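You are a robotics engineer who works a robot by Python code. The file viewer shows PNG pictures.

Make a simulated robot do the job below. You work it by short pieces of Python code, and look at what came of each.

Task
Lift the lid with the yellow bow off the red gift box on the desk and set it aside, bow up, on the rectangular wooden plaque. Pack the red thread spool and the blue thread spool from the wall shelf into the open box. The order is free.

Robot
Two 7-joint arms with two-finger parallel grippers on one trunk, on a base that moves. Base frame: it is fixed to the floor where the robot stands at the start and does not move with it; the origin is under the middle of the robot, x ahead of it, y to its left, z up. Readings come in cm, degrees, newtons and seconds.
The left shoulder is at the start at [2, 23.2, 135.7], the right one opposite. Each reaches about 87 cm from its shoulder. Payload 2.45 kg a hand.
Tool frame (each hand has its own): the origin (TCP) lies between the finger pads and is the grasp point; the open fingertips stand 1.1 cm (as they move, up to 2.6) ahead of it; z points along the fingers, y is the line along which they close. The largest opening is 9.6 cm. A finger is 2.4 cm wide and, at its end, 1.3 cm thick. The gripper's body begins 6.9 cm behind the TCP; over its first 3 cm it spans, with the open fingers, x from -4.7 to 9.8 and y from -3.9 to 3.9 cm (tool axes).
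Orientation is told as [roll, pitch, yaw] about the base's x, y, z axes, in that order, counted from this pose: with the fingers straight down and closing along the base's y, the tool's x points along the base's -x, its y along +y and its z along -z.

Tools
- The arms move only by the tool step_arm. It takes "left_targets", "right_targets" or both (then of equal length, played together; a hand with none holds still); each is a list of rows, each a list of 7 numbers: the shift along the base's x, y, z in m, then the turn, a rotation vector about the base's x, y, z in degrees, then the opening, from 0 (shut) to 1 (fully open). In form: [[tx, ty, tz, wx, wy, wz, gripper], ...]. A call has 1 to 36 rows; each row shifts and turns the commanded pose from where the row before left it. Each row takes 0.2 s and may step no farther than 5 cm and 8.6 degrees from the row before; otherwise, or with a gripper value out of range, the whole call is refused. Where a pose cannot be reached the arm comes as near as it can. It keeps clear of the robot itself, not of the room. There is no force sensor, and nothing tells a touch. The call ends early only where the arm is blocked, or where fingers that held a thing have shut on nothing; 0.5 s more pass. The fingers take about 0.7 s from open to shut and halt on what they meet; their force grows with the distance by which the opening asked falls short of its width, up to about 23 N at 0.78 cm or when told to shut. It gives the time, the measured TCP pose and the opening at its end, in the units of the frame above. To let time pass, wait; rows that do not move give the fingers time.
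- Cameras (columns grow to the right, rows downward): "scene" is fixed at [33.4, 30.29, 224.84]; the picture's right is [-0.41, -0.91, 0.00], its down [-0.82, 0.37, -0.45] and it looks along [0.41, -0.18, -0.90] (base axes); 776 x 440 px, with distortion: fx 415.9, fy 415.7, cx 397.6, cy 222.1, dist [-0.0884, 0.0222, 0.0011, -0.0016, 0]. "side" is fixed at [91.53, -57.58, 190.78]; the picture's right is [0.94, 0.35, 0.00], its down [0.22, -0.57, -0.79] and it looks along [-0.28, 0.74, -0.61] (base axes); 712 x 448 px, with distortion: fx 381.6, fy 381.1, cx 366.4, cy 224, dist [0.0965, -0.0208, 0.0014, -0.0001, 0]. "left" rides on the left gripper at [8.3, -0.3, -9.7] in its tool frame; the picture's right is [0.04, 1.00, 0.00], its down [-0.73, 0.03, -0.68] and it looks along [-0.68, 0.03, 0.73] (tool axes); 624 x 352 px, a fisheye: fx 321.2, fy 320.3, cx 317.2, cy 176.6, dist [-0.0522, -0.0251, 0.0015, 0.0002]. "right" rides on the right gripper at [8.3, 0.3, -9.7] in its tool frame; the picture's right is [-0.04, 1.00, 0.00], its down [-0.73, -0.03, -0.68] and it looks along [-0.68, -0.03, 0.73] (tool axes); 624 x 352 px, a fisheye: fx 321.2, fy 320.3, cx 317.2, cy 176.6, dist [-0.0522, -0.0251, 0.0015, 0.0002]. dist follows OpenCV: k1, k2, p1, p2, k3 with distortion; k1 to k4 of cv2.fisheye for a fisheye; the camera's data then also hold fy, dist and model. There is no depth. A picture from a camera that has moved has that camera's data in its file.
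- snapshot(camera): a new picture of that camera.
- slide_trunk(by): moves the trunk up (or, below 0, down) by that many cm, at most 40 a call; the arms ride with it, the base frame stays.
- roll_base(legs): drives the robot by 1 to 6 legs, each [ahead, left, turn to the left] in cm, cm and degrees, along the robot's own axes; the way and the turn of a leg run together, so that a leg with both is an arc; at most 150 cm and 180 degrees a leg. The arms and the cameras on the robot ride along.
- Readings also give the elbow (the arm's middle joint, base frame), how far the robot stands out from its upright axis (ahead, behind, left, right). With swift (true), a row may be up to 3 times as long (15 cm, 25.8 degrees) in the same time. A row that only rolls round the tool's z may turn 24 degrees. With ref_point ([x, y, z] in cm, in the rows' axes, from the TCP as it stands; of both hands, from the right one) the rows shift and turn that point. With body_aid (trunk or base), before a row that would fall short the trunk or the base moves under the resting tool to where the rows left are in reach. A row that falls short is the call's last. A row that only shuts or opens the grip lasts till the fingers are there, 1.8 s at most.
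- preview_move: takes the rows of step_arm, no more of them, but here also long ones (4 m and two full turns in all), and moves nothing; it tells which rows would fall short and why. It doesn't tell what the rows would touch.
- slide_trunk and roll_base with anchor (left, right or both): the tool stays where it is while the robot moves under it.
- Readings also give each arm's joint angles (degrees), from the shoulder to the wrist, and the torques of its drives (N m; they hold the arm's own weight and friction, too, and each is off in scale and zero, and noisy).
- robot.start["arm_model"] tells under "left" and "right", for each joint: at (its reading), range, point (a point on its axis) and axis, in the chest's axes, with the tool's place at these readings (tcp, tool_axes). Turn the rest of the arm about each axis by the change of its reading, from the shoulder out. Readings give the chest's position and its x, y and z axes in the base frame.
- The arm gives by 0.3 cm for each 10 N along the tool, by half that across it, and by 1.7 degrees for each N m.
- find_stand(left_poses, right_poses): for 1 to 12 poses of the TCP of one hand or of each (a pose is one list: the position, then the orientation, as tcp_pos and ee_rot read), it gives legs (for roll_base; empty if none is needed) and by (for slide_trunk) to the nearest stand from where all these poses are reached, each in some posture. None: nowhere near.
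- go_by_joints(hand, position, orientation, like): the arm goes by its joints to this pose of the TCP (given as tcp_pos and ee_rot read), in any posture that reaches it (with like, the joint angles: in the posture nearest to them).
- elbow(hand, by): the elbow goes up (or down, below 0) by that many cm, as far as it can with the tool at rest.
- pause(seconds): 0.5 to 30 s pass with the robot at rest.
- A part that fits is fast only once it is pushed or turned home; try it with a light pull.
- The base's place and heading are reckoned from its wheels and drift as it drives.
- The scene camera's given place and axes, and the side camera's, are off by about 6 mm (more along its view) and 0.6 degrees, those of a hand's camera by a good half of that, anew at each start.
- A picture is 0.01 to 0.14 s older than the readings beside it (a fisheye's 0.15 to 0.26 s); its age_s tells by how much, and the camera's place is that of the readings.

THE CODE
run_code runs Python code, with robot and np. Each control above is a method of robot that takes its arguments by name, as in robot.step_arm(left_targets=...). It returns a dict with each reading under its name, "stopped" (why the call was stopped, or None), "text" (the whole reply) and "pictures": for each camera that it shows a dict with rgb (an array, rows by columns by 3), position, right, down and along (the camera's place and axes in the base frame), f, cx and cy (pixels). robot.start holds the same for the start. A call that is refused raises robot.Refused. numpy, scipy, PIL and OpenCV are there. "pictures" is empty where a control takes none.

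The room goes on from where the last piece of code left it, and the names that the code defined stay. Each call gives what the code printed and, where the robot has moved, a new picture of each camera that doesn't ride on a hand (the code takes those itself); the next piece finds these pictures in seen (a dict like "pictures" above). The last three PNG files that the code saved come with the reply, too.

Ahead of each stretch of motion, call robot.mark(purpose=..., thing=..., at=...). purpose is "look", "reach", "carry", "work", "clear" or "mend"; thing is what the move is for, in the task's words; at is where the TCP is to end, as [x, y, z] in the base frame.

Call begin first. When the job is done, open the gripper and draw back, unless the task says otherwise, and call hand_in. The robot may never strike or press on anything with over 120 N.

Request:
begin()

```text
The code runs in /workdir/runs/start0.
t: 0.0
left_tcp_pos: [38.93, 28.45, 99.75]
left_ee_rot: [0.0, 0.2, 0.0]
left_gripper_width: 9.59
left_joint angles: [29.3, 52.6, -41.0, 116.7, 58.6, -99.3, 46.3]
left_joint torques: [11.89, 7.06, 6.99, 3.41, 0.04, -0.07, 0.01]
left_elbow: [15.15, 49.2, 117.57]
right_tcp_pos: [31.23, -2.67, 163.61]
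right_ee_rot: [0.0, -0.1, 0.0]
right_gripper_width: 9.6
right_joint angles: [164.0, 5.5, -119.2, 60.3, -18.5, 115.1, -128.5]
right_joint torques: [9.87, 3.18, 2.87, -5.42, -0.01, 0.07, -0.07]
right_elbow: [12.98, -23.92, 168.42]
trunk travel left (down, up): [-52.4, 4.3]
robot x, y, heading: [0.14, 0.4, -0.0]
stands out: [44.3, 29.2, 57.7, 31.7]
chest position: [0.46, 0.29, 135.62]
chest axes: [[1.0, 0.0, -0.0037], [0.0, 1.0, -0.0019], [0.0037, 0.0019, 1.0]]
at 0 s; pictures: scene, side
```

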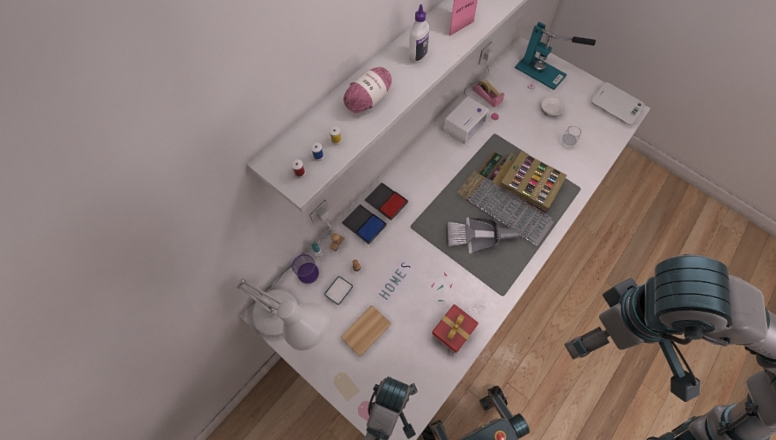

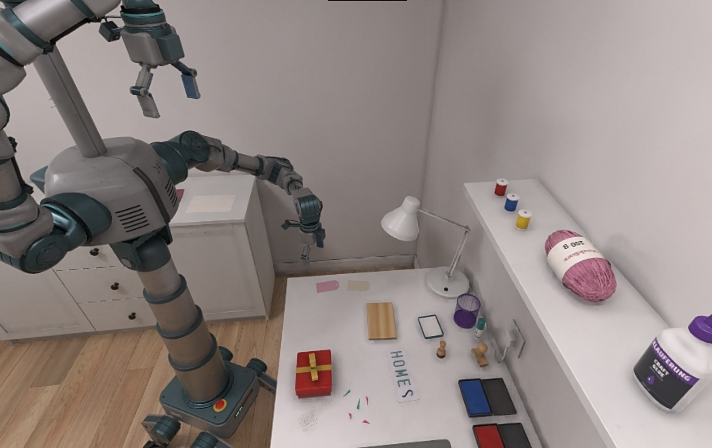

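```python
import cv2, pprint
from PIL import Image
S=robot.start
for k,v in S.items():
    if k!='pictures': print(k, v)
for k,v in S['pictures'].items():
    print(k,{a:(b if a!='rgb' else b.shape) for a,b in v.items()})
def crop(p,box,s,name):
    im=Image.fromarray(p['rgb']).crop(box); im=im.resize((im.width*s,im.height*s),Image.BICUBIC); im.save(name)
crop(S['pictures']['scene'],(240,100,520,400),4,'a.png')
crop(S['pictures']['side'],(260,150,580,430),4,'b.png')
```

```text
stopped None
text t: 0.0
left_tcp_pos: [38.93, 28.45, 99.75]
left_ee_rot: [0.0, 0.2, 0.0]
left_gripper_width: 9.59
left_joint angles: [29.3, 52.6, -41.0, 116.7, 58.6, -99.3, 46.3]
left_joint torques: [11.89, 7.06, 6.99, 3.41, 0.04, -0.07, 0.01]
left_elbow: [15.15, 49.2, 117.57]
right_tcp_pos: [31.23, -2.67, 163.61]
right_ee_rot: [0.0, -0.1, 0.0]
right_gripper_width: 9.6
right_joint angles: [164.0, 5.5, -119.2, 60.3, -18.5, 115.1, -128.5]
right_joint torques: [9.87, 3.18, 2.87, -5.42, -0.01, 0.07, -0.07]
right_elbow: [12.98, -23.92, 168.42]
trunk travel left (down, up): [-52.4, 4.3]
robot x, y, heading: [0.14, 0.4, -0.0]
stands out: [44.3, 29.2, 57.7, 31.7]
chest position: [0.46, 0.29, 135.62]
chest axes: [[1.0, 0.0, -0.0037], [0.0, 1.0, -0.0019], [0.0037, 0.0019, 1.0]]
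t 0.0
left_tcp_pos [38.93, 28.45, 99.75]
left_ee_rot [0.0, 0.2, 0.0]
left_gripper_width 9.59
left_joint angles [29.3, 52.6, -41.0, 116.7, 58.6, -99.3, 46.3]
left_joint torques [11.89, 7.06, 6.99, 3.41, 0.04, -0.07, 0.01]
left_elbow [15.15, 49.2, 117.57]
right_tcp_pos [31.23, -2.67, 163.61]
right_ee_rot [0.0, -0.1, 0.0]
right_gripper_width 9.6
right_joint angles [164.0, 5.5, -119.2, 60.3, -18.5, 115.1, -128.5]
right_joint torques [9.87, 3.18, 2.87, -5.42, -0.01, 0.07, -0.07]
right_elbow [12.98, -23.92, 168.42]
trunk travel left (down, up) [-52.4, 4.3]
robot x, y, heading [0.14, 0.4, -0.0]
stands out [44.3, 29.2, 57.7, 31.7]
chest position [0.46, 0.29, 135.62]
chest axes [[1.0, 0.0, -0.0037], [0.0, 1.0, -0.0019], [0.0037, 0.0019, 1.0]]
arm_model {'left': {'at': [29.3, 52.58, -41.04, 116.74, 58.6, -99.27, 46.31], 'range': [[-66.0, 170.0], [-23.0, 147.0], [-147.0, 147.0], [2.0, 144.0], [-164.0, 164.0], [-115.0, 115.0], [-172.0, 172.0]], 'point': [[1.65, 15.88, 0.16], [1.65, 22.98, 0.17], [4.72, 31.17, -5.26], [14.68, 49.06, -18.19], [23.64, 43.43, -18.1], [38.32, 28.05, -14.6], [38.35, 28.07, -20.1]], 'axis': [[0.0, -1.0, -0.0019], [0.8708, -0.0009, 0.4916], [-0.2988, -0.7952, 0.5276], [-0.2772, -0.4567, -0.8453], [-0.6811, 0.7139, -0.1624], [-0.7228, -0.691, -0.006], [-0.0053, -0.0032, 1.0]], 'slides': [False, False, False, False, False, False, False], 'tcp': [38.43, 28.12, -35.26], 'tool_axes': [[-1.0, -0.0004, -0.0053], [-0.0004, 1.0, 0.0032], [0.0053, 0.0032, -1.0]]}, 'right': {'at': [163.99, 5.5, -119.18, 60.29, -18.51, 115.09, -128.53], 'range': [[-66.0, 170.0], [-23.0, 147.0], [-147.0, 147.0], [2.0, 144.0], [-164.0, 164.0], [-115.0, 115.0], [-172.0, 172.0]], 'point': [[1.65, -16.4, 0.09], [1.65, -23.5, 0.08], [4.45, -24.51, 9.94], [12.48, -24.21, 32.78], [18.15, -18.62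, 39.75], [30.26, -3.4, 49.01], [30.29, -3.38, 43.51]], 'axis': [[0.0, -1.0, -0.0019], [0.9619, 0.0005, -0.2732], [0.272, -0.0977, 0.9573], [-0.8271, 0.4848, 0.2845], [0.562, 0.7064, 0.4302], [-0.7819, 0.6234, -0.0022], [0.006, 0.004, -1.0]], 'slides': [False, False, False, False, False, False, False], 'tcp': [30.38, -3.32, 28.36], 'tool_axes': [[-1.0, 0.0007, -0.006], [0.0006, 1.0, 0.004], [0.006, 0.004, -1.0]]}}
scene {'position': array([ 33.4 ,  30.29, 224.84]), 'right': array([-0.4097, -0.9122,  0.    ]), 'down': array([-0.8166,  0.3668, -0.4458]), 'along': array([ 0.4066, -0.1826, -0.8952]), 'f': 415.9, 'cx': 397.6, 'cy': 222.1, 'fy': 415.7, 'dist': array([-0.0884,  0.0222,  0.0011, -0.0016,  0.    ]), 'model': 'radial', 'age_s': 0.106, 'rgb': (440, 776, 3)}
right {'position': array([ 22.97,  -2.42, 173.31]), 'right': array([3.990e-02, 9.992e-01, 1.000e-04]), 'down': array([ 0.7345, -0.0293,  0.678 ]), 'along': array([ 0.6774, -0.0269, -0.7352]), 'f': 321.2, 'cx': 317.2, 'cy': 176.6, 'fy': 320.3, 'dist': array([-0.0522, -0.0251,  0.0015,  0.0002]), 'model': 'fisheye', 'age_s': 0.154, 'rgb': (352, 624, 3)}
left {'position': array([ 30.67,  28.1 , 109.32]), 'right': array([-4.010e-02,  9.992e-01,  9.000e-04]), 'down': array([0.7334, 0.0288, 0.6792]), 'along': array([ 0.6786,  0.0278, -0.734 ]), 'f': 321.2, 'cx': 317.2, 'cy': 176.6, 'fy': 320.3, 'dist': array([-0.0522, -0.0251,  0.0015,  0.0002]), 'model': 'fisheye', 'age_s': 0.209, 'rgb': (352, 624, 3)}
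side {'position': array([ 91.53, -57.58, 190.78]), 'right': array([0.9352, 0.3542, 0.    ]), 'down': array([ 0.2178, -0.575 , -0.7886]), 'along': array([-0.2794,  0.7375, -0.6148]), 'f': 381.6, 'cx': 366.4, 'cy': 224.0, 'fy': 381.1, 'dist': array([ 0.0965, -0.0208,  0.0014, -0.0001,  0.    ]), 'model': 'radial', 'age_s': 0.095, 'rgb': (448, 712, 3)}
at 0 s; pictures: a.png, b.png
```

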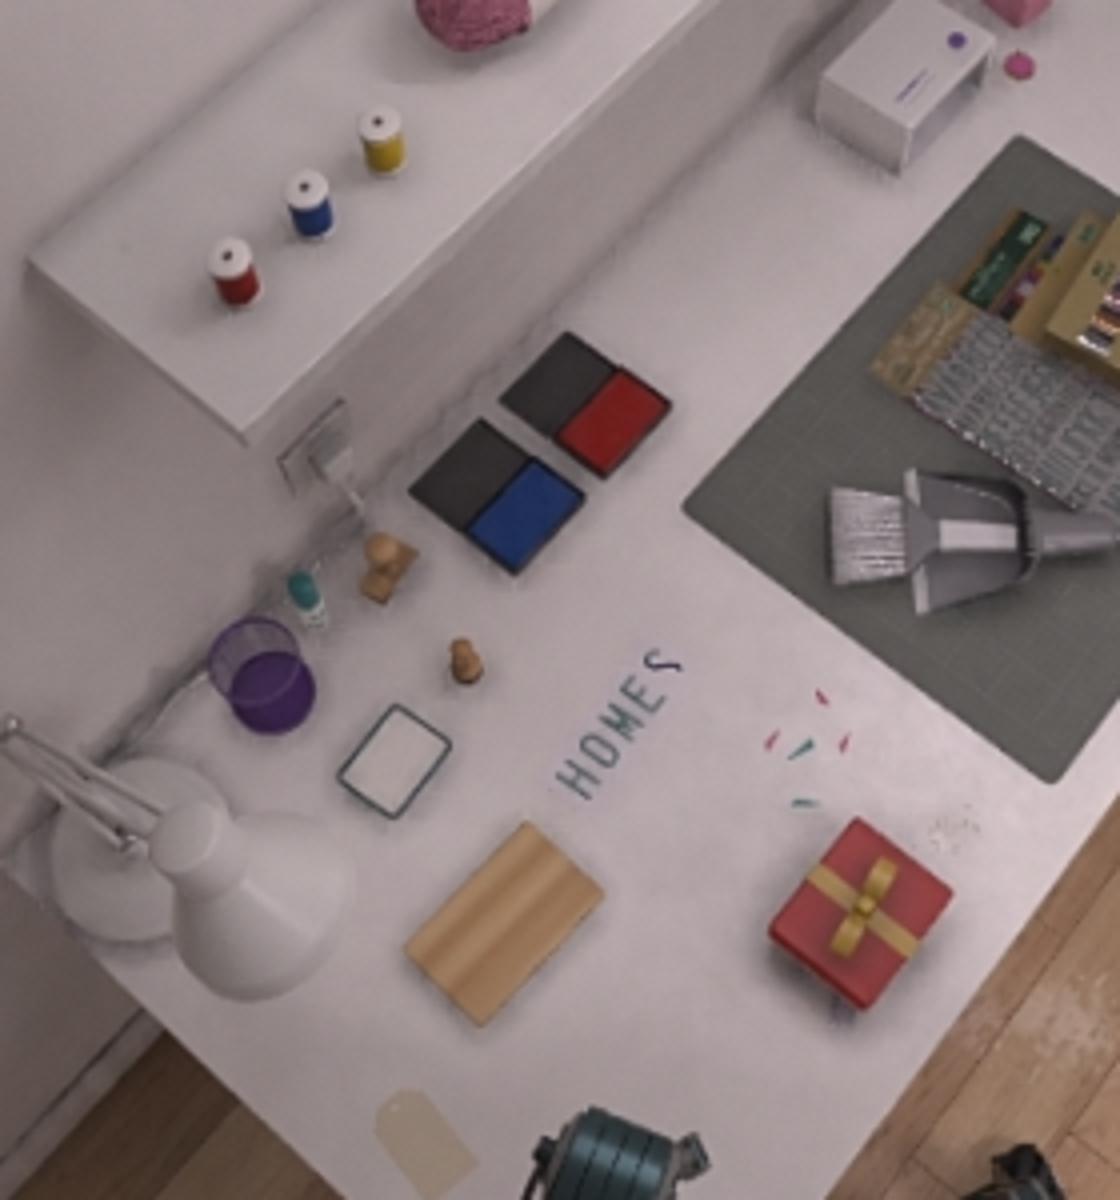

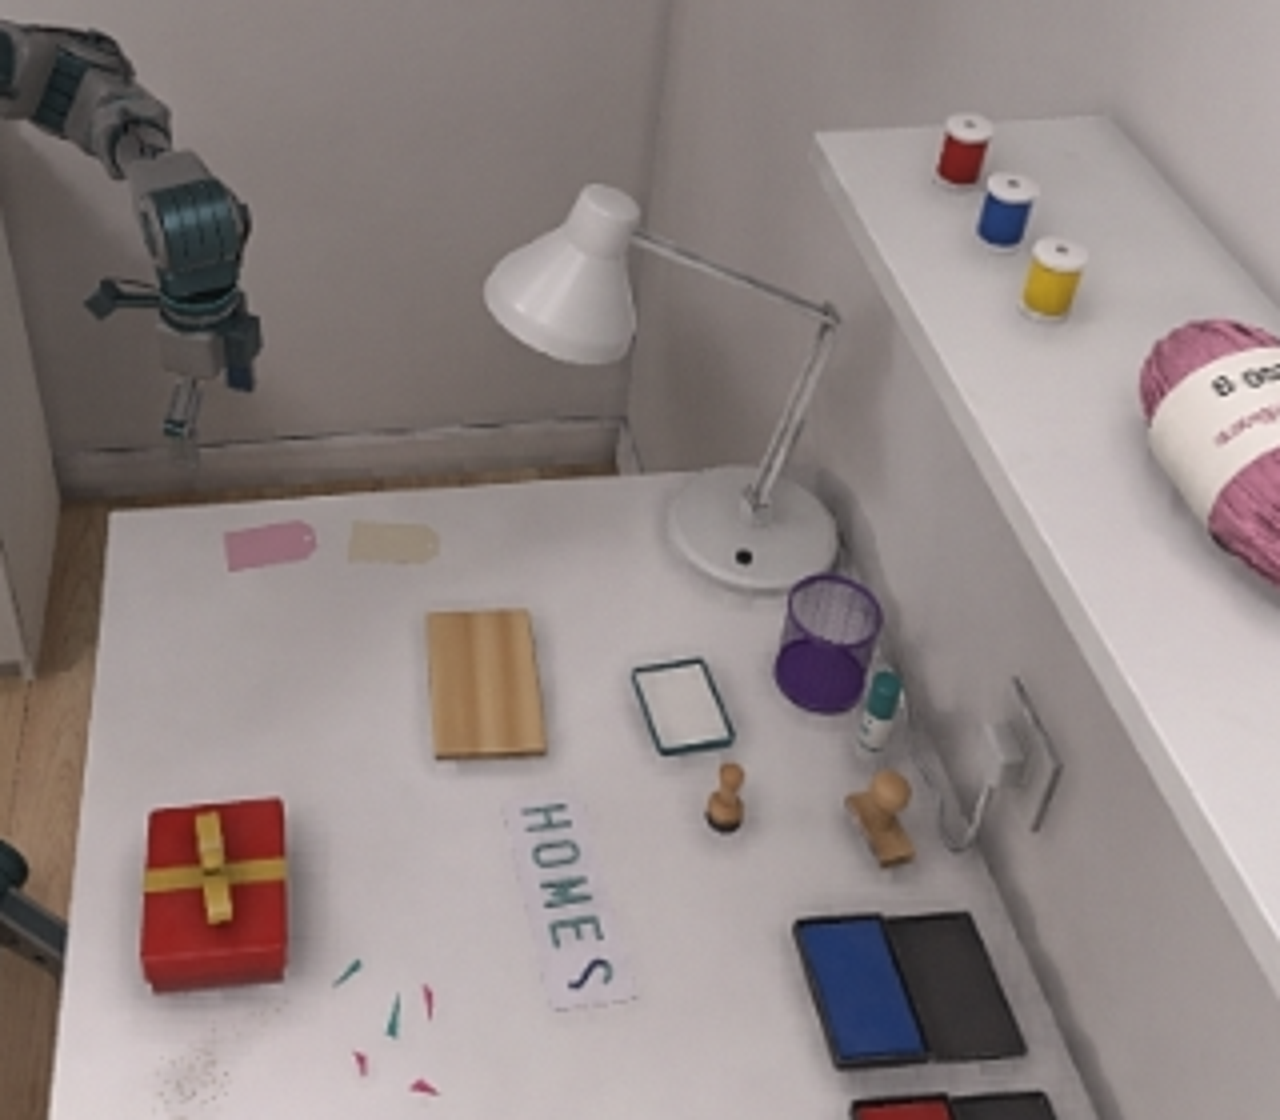

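```python
from scipy.spatial.transform import Rotation as R
def Kof(p): return np.array([[p['f'],0,p['cx']],[0,p.get('fy',p['f']),p['cy']],[0,0,1.]])
def Rof(p): return np.array([p['right'],p['down'],p['along']])
def ray(p,uv):
    a=np.array(uv,float).reshape(1,1,2)
    if p['model']=='fisheye': n=cv2.fisheye.undistortPoints(a,Kof(p),np.array(p['dist'],float))
    else: n=cv2.undistortPoints(a,Kof(p),np.array(p['dist'],float))
    d=Rof(p).T@np.array([n[0,0,0],n[0,0,1],1]); return np.array(p['position'],float),d/np.linalg.norm(d)
def proj(p,X):
    X=np.atleast_2d(np.array(X,float)); c=(X-p['position'])@Rof(p).T
    if p['model']=='fisheye': u,_=cv2.fisheye.projectPoints(c.reshape(-1,1,3),np.zeros(3),np.zeros(3),Kof(p),np.array(p['dist'],float))
    else: u,_=cv2.projectPoints(c.reshape(-1,1,3),np.zeros(3),np.zeros(3),Kof(p),np.array(p['dist'],float))
    return u.reshape(-1,2)
def tri(*obs):
    A=np.zeros((3,3));b=np.zeros(3);rs=[]
    for p,uv in obs:
        o,d=ray(p,uv);M=np.eye(3)-np.outer(d,d);A+=M;b+=M@o;rs.append((o,M))
    X=np.linalg.solve(A,b); return X.round(2),[round(float(np.linalg.norm(M@(X-o))),2) for o,M in rs]
def onz(p,uv,z):
    o,d=ray(p,uv); return (o+d*(z-o[2])/d[2]).round(2)
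sc=S['pictures']['scene'];sd=S['pictures']['side']
A=lambda x,y:(240+(x+.5)/4-.5,100+(y+.5)/4-.5)
B=lambda x,y:(260+(x+.5)/4-.5,150+(y+.5)/4-.5)
pts={'redtop':((227,256),(969,123)),'bluetop':((304,187),(1013,184)),'yeltop':((378,122),(1061,250)),
'shelfFL':((240,428),(815,133)),'shelfBL':((29,261),(1108,117)),
'pl1':((404,948),(527,609)),'pl2':((480,1024),(427,612)),'pl3':((605,893),(435,754)),'pl4':((526,822),(546,751)),
'lid1':((770,930),(283,798)),'lid2':((863,1007),(149,810)),'lid3':((953,892),(141,955)),'lid4':((858,817),(287,945)),'knot':((865,905),(214,866)),
'lamptop':((183,840),(610,203)),'lampjoint':((12,728),(828,317)),'ink':((515,573),(795,920)),'stampknob':((383,550),(890,790))}
for k,(a,b) in pts.items(): print(k,tri((sc,A(*a)),(sd,B(*b))))
crop(S['pictures']['left'],(0,0,624,352),2,'a.png');crop(S['pictures']['right'],(0,0,624,352),2,'b.png')
im=Image.new('RGB',(1400,700))
im.paste(Image.fromarray(sc['rgb']).crop((420,295,490,365)).resize((700,700),Image.LANCZOS),(0,0))
im.paste(Image.fromarray(sd['rgb']).crop((280,338,350,408)).resize((700,700),Image.LANCZOS),(700,0));im.save('c.png')
```

```text
redtop (array([ 94.32,  28.96, 142.26]), [0.73, 0.73])
bluetop (array([ 97.26,  23.09, 142.21]), [0.74, 0.74])
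yeltop (array([100.07,  17.24, 142.27]), [0.73, 0.73])
shelfFL (array([ 85.43,  31.94, 137.9 ]), [0.75, 0.75])
shelfBL (array([102.71,  40.6 , 137.78]), [0.64, 0.64])
pl1 (array([66.8 , 36.39, 78.21]), [0.72, 0.72])
pl2 (array([58.1 , 32.73, 78.16]), [0.76, 0.76])
pl3 (array([64.17, 18.44, 77.96]), [0.69, 0.69])
pl4 (array([73.  , 22.34, 77.72]), [0.7, 0.7])
lid1 (array([54.88,  7.36, 82.01]), [0.4, 0.4])
lid2 (array([45.57,  2.86, 82.  ]), [0.76, 0.76])
lid3 (array([51.05, -8.34, 82.8 ]), [0.52, 0.52])
lid4 (array([60.5 , -3.9 , 82.45]), [0.36, 0.36])
knot (array([53.1 , -0.72, 83.68]), [0.5, 0.5])
lamptop (array([ 69.33,  45.19, 119.88]), [0.65, 0.65])
lampjoint (array([ 87.81,  56.65, 104.76]), [0.98, 0.98])
ink (array([95.54, 14.06, 78.8 ]), [0.69, 0.69])
stampknob (array([100.63,  24.92,  83.5 ]), [0.76, 0.76])
at 0 s; pictures: a.png, b.png, c.png
```

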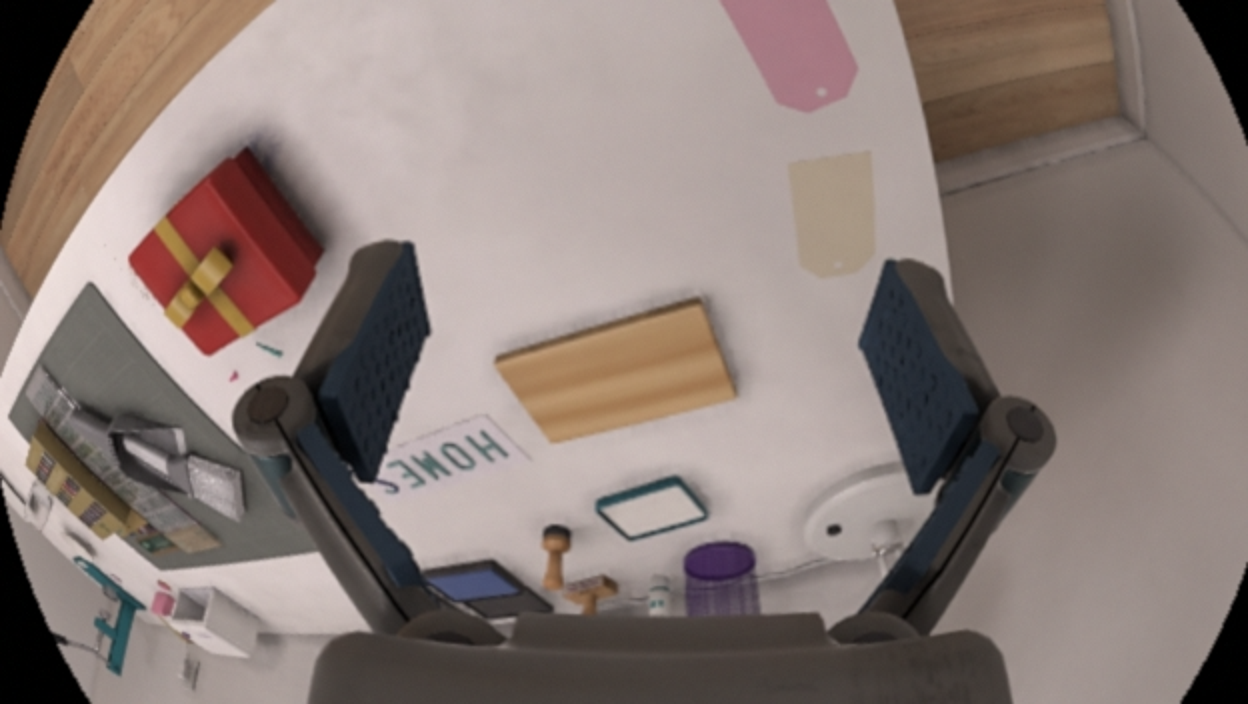

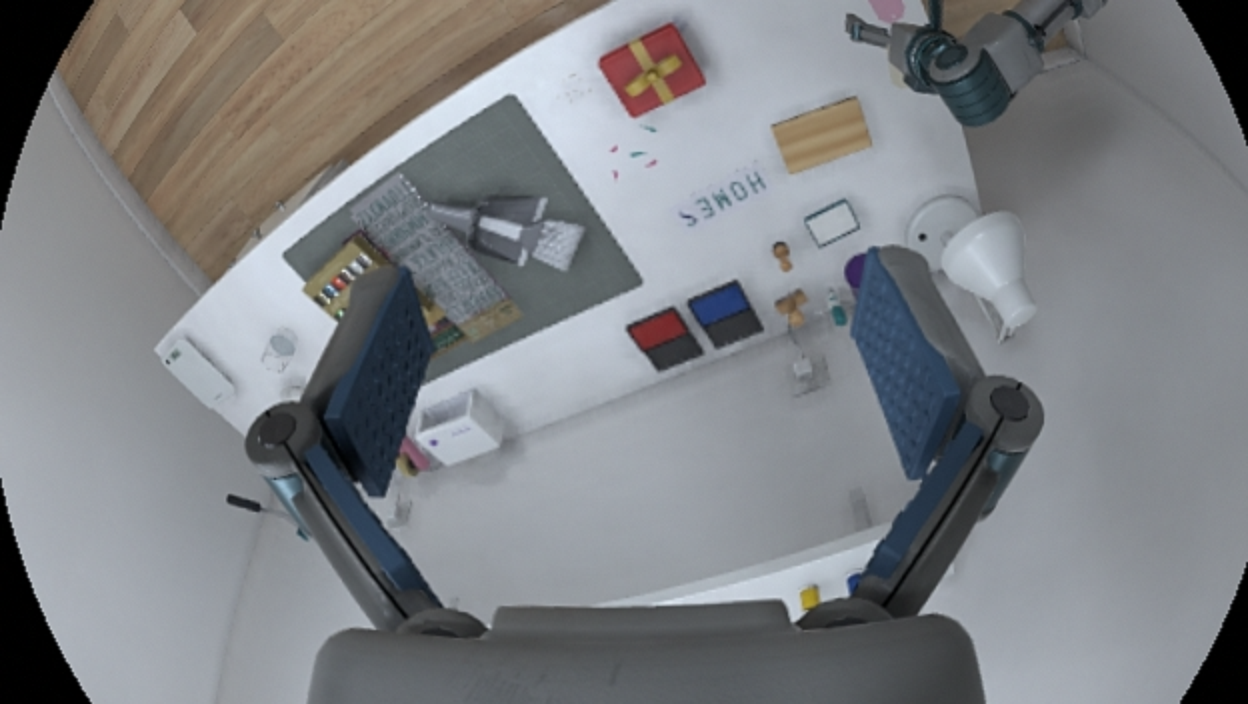

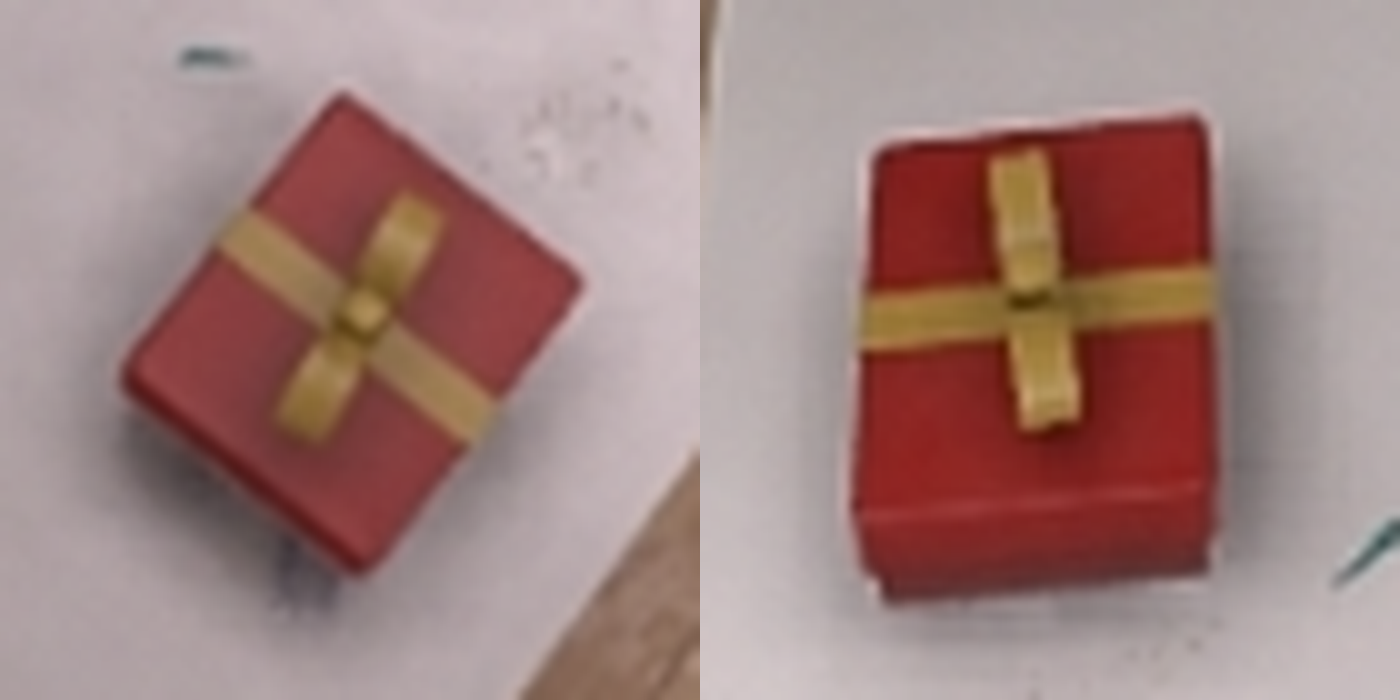

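```python
L0=S['pictures']['left'];R0=S['pictures']['right']
def crop(p,box,s,name):
    im=Image.fromarray(p['rgb']).crop(box); im=im.resize((im.width*s,im.height*s),Image.BICUBIC); im.save(name)
crop(L0,(50,65,180,195),8,'a.png');crop(R0,(280,0,460,130),7,'b.png');crop(L0,(230,130,390,290),6,'c.png')
```

```text
at 0 s; pictures: a.png, b.png, c.png
```

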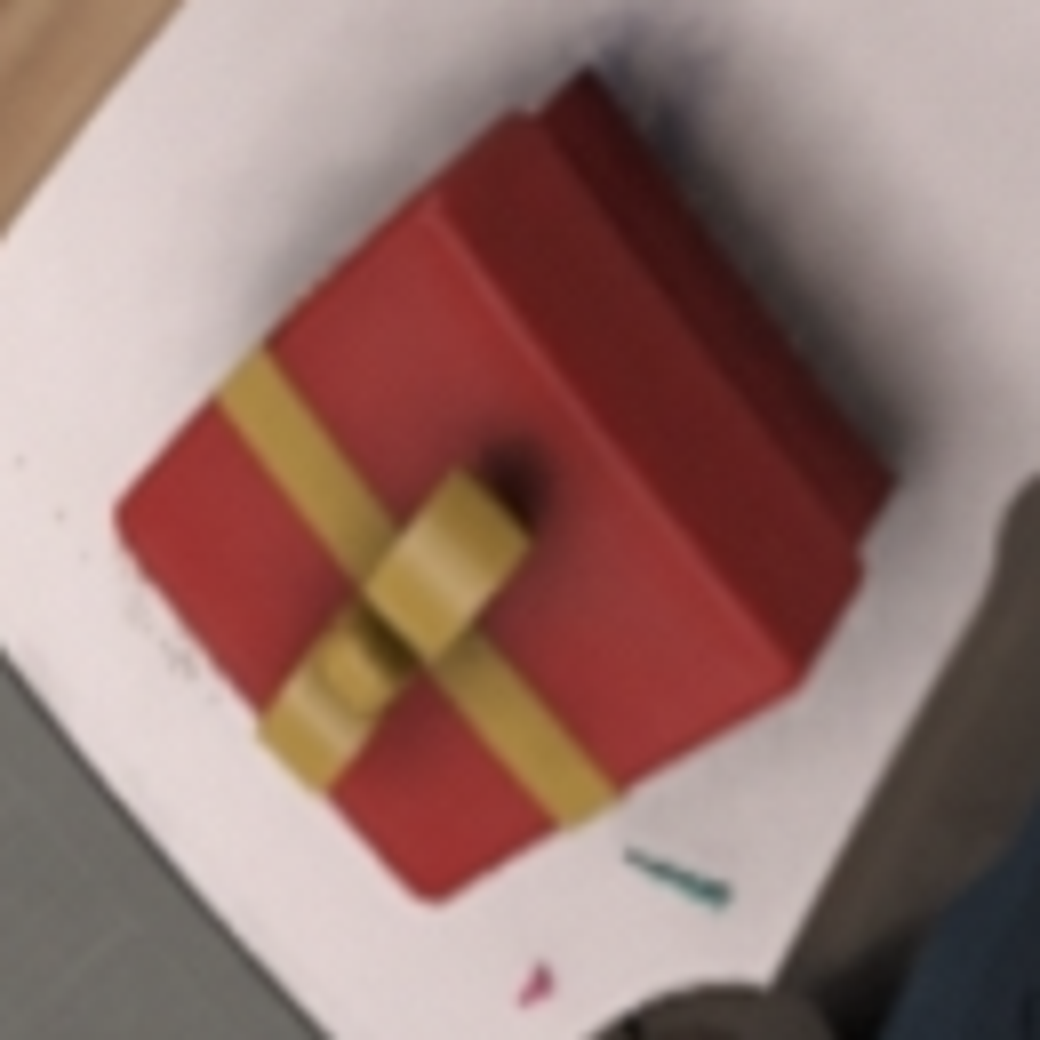

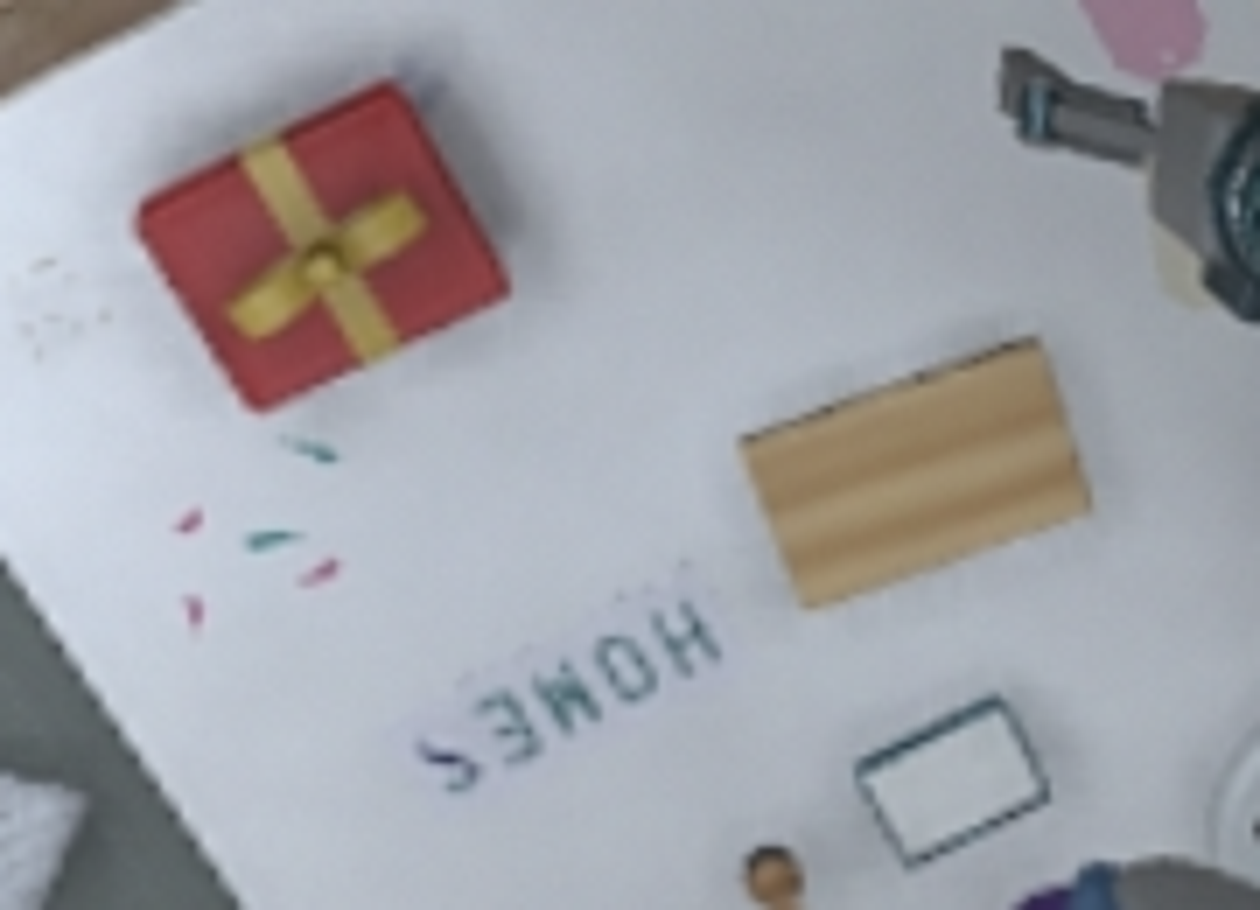

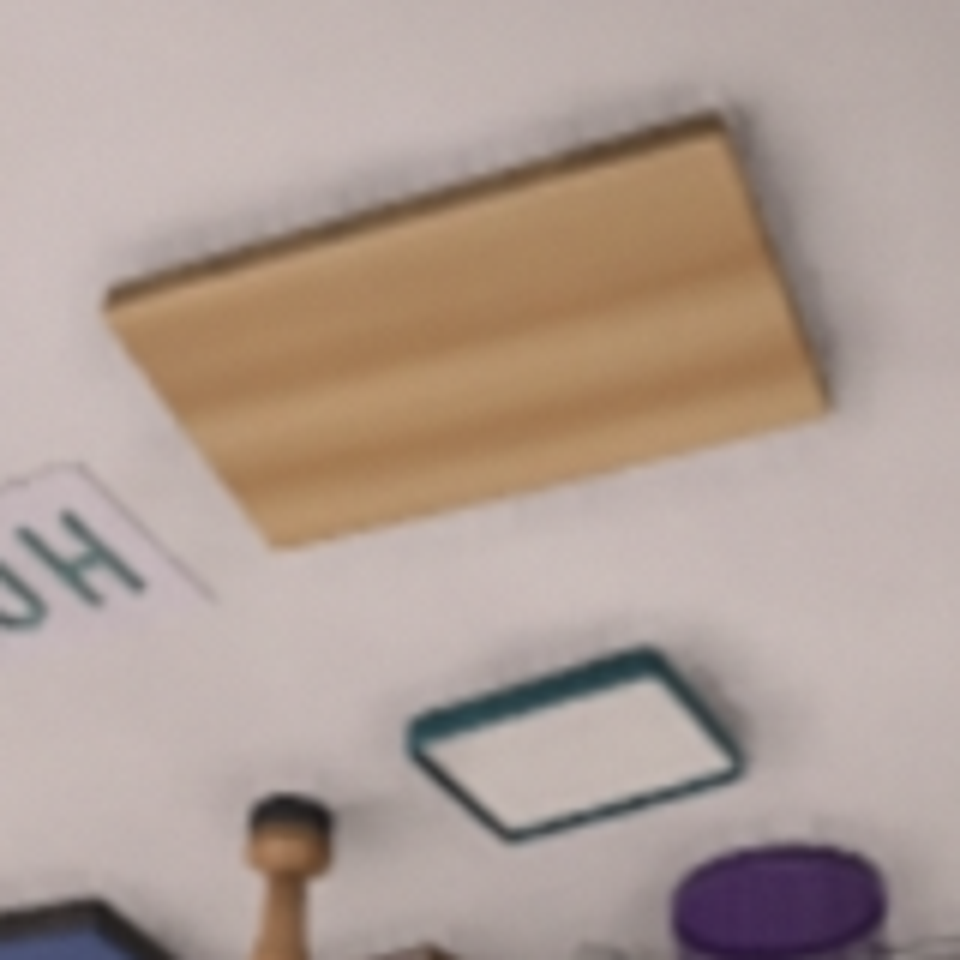

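```python
from scipy.optimize import least_squares
def Z(x0,y0,s): return lambda x,y:(x0+(x+.5)/s-.5,y0+(y+.5)/s-.5)
La=Z(50,65,8);Rb=Z(280,0,7);Lc=Z(230,130,6);F2=Z(0,0,2);C1=Z(420,295,10);C2=Z(210,338,10)
pics={'sc':(sc,'scene'),'sd':(sd,'side'),'L0':(L0,'left'),'R0':(R0,'right')}
obs={k:{'sc':A(*a),'sd':B(*b)} for k,(a,b) in pts.items() if not k.startswith('lid') and k not in('knot','lampjoint')}
obs['pl1'].update(L0=Lc(829,409),R0=Rb(1094,508))
obs['pl2'].update(L0=Lc(723,131),R0=Rb(1039,344))
obs['pl3'].update(L0=Lc(103,313),R0=Rb(738,445))
obs['pl4'].update(L0=Lc(274,551),R0=Rb(808,612))
obs['lid1']=dict(sc=C1(120,372),sd=C2(1204,113),L0=La(800,686),R0=Rb(513,294))
obs['lid2']=dict(sc=C1(376,568),sd=C2(874,150),L0=La(428,204),R0=Rb(394,85))
obs['lid3']=dict(sc=C1(587,283),sd=C2(853,520),L0=La(110,515),R0=Rb(134,220))
obs['lid4']=dict(sc=C1(342,87),sd=C2(1219,485),L0=La(432,912),R0=Rb(256,416))
obs['knot']=dict(sc=C1(366,311),sd=C2(1030,268),L0=La(346,680),R0=Rb(322,266))
obs['rib_far']=dict(sc=C1(232,227),sd=C2(1213,287),L0=La(592,815),R0=Rb(384,355))
obs['rib_near']=dict(sc=C1(484,422),sd=C2(863,325),L0=La(238,372),R0=Rb(262,152))
obs['tray1']=dict(sc=A(337,777),sd=B(703,659),L0=Lc(745,768),R0=Rb(1050,798))
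obs['tray4']=dict(sc=A(397,704),sd=B(734,738),L0=Lc(511,840),R0=Rb(911,868))
obs['lampbtn']=dict(sd=B(744,557),L0=F2(833,529),R0=F2(921,237))
obs['pinkhole']=dict(sd=B(308,538),L0=F2(821,92),R0=Rb(1166,56))
obs['tanhole']=dict(sc=A(394,1108),sd=B(432,544),L0=F2(838,264))
obs['matNL']=dict(sc=A(1055,785),L0=F2(91,282),R0=F2(513,93))
obs['matFL']=dict(sc=A(680,508),R0=F2(643,285))
obs['sc1']=dict(sc=A(772,742),sd=B(428,1000),R0=Rb(322,573))
obs['sc2']=dict(sc=A(845,742),sd=B(361,1062),R0=Rb(190,522),L0=La(539,986))
obs['sc3']=dict(sc=A(822,697),sd=B(424,1087),R0=Rb(194,610))
obs['lamptop'].update(R0=F2(1020,313))
cams=['scene','side','left','right']
def adj(p,d):
    q=dict(p);Rm=Rof(p);R2=R.from_rotvec(np.radians(d[3:])).as_matrix()@Rm
    q['position']=np.array(p['position'])+Rm.T@d[:3];q['right'],q['down'],q['along']=R2;return q
def bundle(show=True):
    global D,P
    names=list(obs);X0=np.array([tri(*[(pics[c][0],uv) for c,uv in obs[n].items()])[0] for n in names])
    def res(v):
        d=dict(zip(cams,v[:24].reshape(4,6)));X=v[24:].reshape(-1,3);r=[]
        for c,(p,cam) in pics.items():
            ii=[i for i,n in enumerate(names) if c in obs[n]]
            if ii: r.append(((proj(adj(p,d[cam]),X[ii])-np.array([obs[names[i]][c] for i in ii]))/0.5).ravel())
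        for c in cams: r.append(d[c]/(np.array([.4,.4,.7,.4,.4,.4]) if c in('scene','side') else np.array([.22,.22,.3,.22,.22,.22])))
        return np.concatenate(r)
    s=least_squares(res,np.r_[np.zeros(24),X0.ravel()],loss='soft_l1',f_scale=2)
    D=dict(zip(cams,s.x[:24].reshape(4,6)));P=dict(zip(names,s.x[24:].reshape(-1,3)))
    for c in cams: print(c,D[c].round(2))
    if show:
      for n in names: print(n,P[n].round(2),{c:round(float(np.linalg.norm(proj(adj(pics[c][0],D[pics[c][1]]),P[n])[0]-uv)),1) for c,uv in obs[n].items()})
bundle()
cam=lambda p,c: adj(p,D[c])
```

```text
scene [0.48 0.3  0.17 0.6  0.04 0.16]
side [ 0.07  0.02 -0.54  0.19  0.01 -0.16]
left [-0.03 -0.01  0.08  0.03  0.09  0.2 ]
right [ 0.16  0.08 -0.03 -0.02 -0.08 -0.3 ]
redtop [ 94.12  29.3  141.18] {'sc': 0.1, 'sd': 0.1}
bluetop [ 97.09  23.39 141.1 ] {'sc': 0.1, 'sd': 0.1}
yeltop [ 99.93  17.52 141.14] {'sc': 0.0, 'sd': 0.0}
shelfFL [ 85.12  32.31 136.81] {'sc': 0.3, 'sd': 0.3}
shelfBL [102.64  41.05 136.53] {'sc': 0.4, 'sd': 0.4}
pl1 [65.94 37.22 75.64] {'sc': 0.4, 'sd': 0.1, 'L0': 0.1, 'R0': 0.3}
pl2 [57.13 33.48 75.55] {'sc': 0.5, 'sd': 0.4, 'L0': 0.2, 'R0': 0.3}
pl3 [63.32 18.9  75.62] {'sc': 0.1, 'sd': 0.2, 'L0': 0.2, 'R0': 0.4}
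pl4 [72.28 22.76 75.65] {'sc': 0.5, 'sd': 0.5, 'L0': 0.3, 'R0': 0.4}
lamptop [ 68.79  45.73 118.47] {'sc': 0.1, 'sd': 0.2, 'R0': 0.3}
ink [95.25 14.54 76.03] {'sc': 0.1, 'sd': 0.1}
stampknob [100.44  25.53  80.88] {'sc': 0.0, 'sd': 0.0}
lid1 [53.89  7.53 80.29] {'sc': 0.6, 'sd': 0.3, 'L0': 0.3, 'R0': 0.3}
lid2 [44.48  2.71 80.15] {'sc': 0.4, 'sd': 0.3, 'L0': 0.6, 'R0': 1.0}
lid3 [49.9  -8.43 80.04] {'sc': 0.2, 'sd': 0.2, 'L0': 0.2, 'R0': 0.3}
lid4 [59.67 -3.74 80.03] {'sc': 0.3, 'sd': 0.3, 'L0': 0.2, 'R0': 0.1}
knot [51.91 -0.59 82.51] {'sc': 0.4, 'sd': 0.2, 'L0': 0.1, 'R0': 0.4}
rib_far [56.79  1.93 80.3 ] {'sc': 0.2, 'sd': 0.4, 'L0': 0.3, 'R0': 0.1}
rib_near [47.11 -2.91 80.23] {'sc': 0.2, 'sd': 0.2, 'L0': 0.1, 'R0': 0.1}
tray1 [83.09 37.29 75.6 ] {'sc': 0.2, 'sd': 0.3, 'L0': 0.2, 'R0': 0.2}
tray4 [87.49 29.82 75.82] {'sc': 0.4, 'sd': 0.3, 'L0': 0.2, 'R0': 0.4}
lampbtn [84.24 50.32 76.72] {'sd': 0.1, 'L0': 0.1, 'R0': 0.2}
pinkhole [41.79 39.18 74.47] {'sd': 0.0, 'L0': 0.1, 'R0': 0.4}
tanhole [53.96 42.81 74.47] {'sc': 0.3, 'sd': 0.2, 'L0': 0.1}
matNL [ 55.62 -23.    74.72] {'sc': 0.8, 'L0': 0.1, 'R0': 0.4}
matFL [95.35 -3.25 75.55] {'sc': 0.4, 'R0': 0.4}
sc1 [70.17 -1.08 74.67] {'sc': 0.2, 'sd': 0.3, 'R0': 0.4}
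sc2 [67.17 -7.19 74.69] {'sc': 0.4, 'sd': 0.3, 'R0': 0.2, 'L0': 0.2}
sc3 [72.08 -7.26 74.8 ] {'sc': 0.1, 'sd': 0.1, 'R0': 0.2}
at 0 s; pictures: none, as the robot has not moved
```

```python
SC,SD,LL,RR=cam(sc,'scene'),cam(sd,'side'),cam(L0,'left'),cam(R0,'right')
th=np.radians(26.5);U=np.array([np.cos(th),np.sin(th),0]);V=np.array([-np.sin(th),np.cos(th),0]);W=np.array([0,0,1.])
uv=lambda X:np.array([X@U,X@V,X[2]]).round(2)
for n,p,q in [('deskFL',SD,B(110,512)),('deskF',SD,B(52,1100)),('deskFR',SC,(649,108)),('deskF2',SC,A(830,1198))]: X=onz(p,q,74.6);print(n,X,uv(X))
def height(p,q,xy):
    o,d=ray(p,q);t=(np.array(xy[:2])-o[:2])@d[:2]/(d[:2]@d[:2]);return (o+d*t).round(2)
print('skirt',height(LL,La(522,110),P['lid2']),height(LL,La(866,570),P['lid1']))
print('box bottom',uv(onz(LL,La(587,67),74.6)),uv(onz(LL,La(898,481),74.6)),[uv(P['lid%d'%i]) for i in (1,2,3,4)])
def onu(p,q,u):
    o,d=ray(p,q);return o+d*(u-o@U)/(d@U)
uc=(P['rib_far']+P['rib_near'])@U/2;print(uc,uv(P['knot']))
for q in [(461,467),(366,585),(258,735),(318,662)]: print('bow near edge',uv(onu(LL,La(*q),uc-.8)))
for q in [(531,541),(432,660),(320,797),(372,712)]: print('bow far edge',uv(onu(LL,La(*q),uc+.8)))
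X=tri((SC,A(262,905)),(SD,B(561,308)),(RR,F2(982,252)));print('shade',X)
for q in [(493,393),(437,428)]: print('caster',onz(SC,q,8))
for q in [(258,365),(152,424),(225,353)]: print('caster sd',onz(SD,q,8))
for q in [(343,162),(240,250)]: print('drawer',uv(onz(RR,F2(*q),0)),uv(onz(RR,F2(*q),40)))
print(robot.find_stand(left_poses=[[52,-.5,82,0,0,-63.5],[64.7,28.1,81,0,0,-66.7],[94.1,29.3,139.7,0,-25,26.5],[97.1,23.4,139.7,0,-25,26.5],[97.1,23.4,143,0,-25,26.5],[52,-.5,78,0,-25,26.5]]))
crop(R0,(60,0,340,170),4,'a.png');crop(sd,(0,100,340,448),3,'b.png');crop(sc,(400,240,776,440),3,'c.png')
```

```text
deskFL [20.94 35.31 74.6 ] [34.5  22.26 74.6 ]
deskF [ 46.95 -17.24  74.6 ] [ 34.32 -36.38  74.6 ]
deskFR [ 106.04 -136.35   74.6 ] [  34.06 -169.34   74.6 ]
deskF2 [32.08 11.95 74.6 ] [34.04 -3.62 74.6 ]
skirt [44.54  2.75 77.07] [53.83  7.46 77.2 ]
box bottom [ 41.37 -17.81  74.6 ] [ 51.24 -17.71  74.6 ] [array([ 51.59, -17.31,  80.29]), array([ 41.01, -17.42,  80.15]), array([ 40.9 , -29.81,  80.04]), array([ 51.73, -29.97,  80.03])]
46.27060541520393 [ 46.19 -23.69  82.51]
bow near edge [ 45.47 -23.57  77.36]
bow near edge [ 45.47 -24.01  80.56]
bow near edge [ 45.47 -24.08  84.5 ]
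bow near edge [ 45.47 -23.2   83.13]
bow far edge [ 47.07 -21.45  79.07]
bow far edge [ 47.07 -22.48  81.71]
bow far edge [ 47.07 -24.02  84.39]
bow far edge [ 47.07 -24.38  82.02]
shade (array([ 65.84,  43.41, 108.4 ]), [0.35, 0.11, 0.37])
caster [ 24.76 -17.82   8.  ]
caster [22.02 14.13  8.  ]
caster sd [-1.87 28.9   8.  ]
caster sd [-30.23 -11.36   8.  ]
caster sd [-22.37  29.06   8.  ]
drawer [  42.11 -129.59    0.  ] [  36.92 -102.53   40.  ]
drawer [  41.76 -191.96    0.  ] [  36.65 -150.52   40.  ]
{'stopped': None, 'text': 'legs: [[30.0, -7.5, 0.0], [0.0, 0.0, -30.0]]\nby: 0.0', 'legs': [[30.0, -7.5, 0.0], [0.0, 0.0, -30.0]], 'by': 0.0, 'pictures': {}}
at 0 s; pictures: scene, side, a.png, b.png, c.png
```

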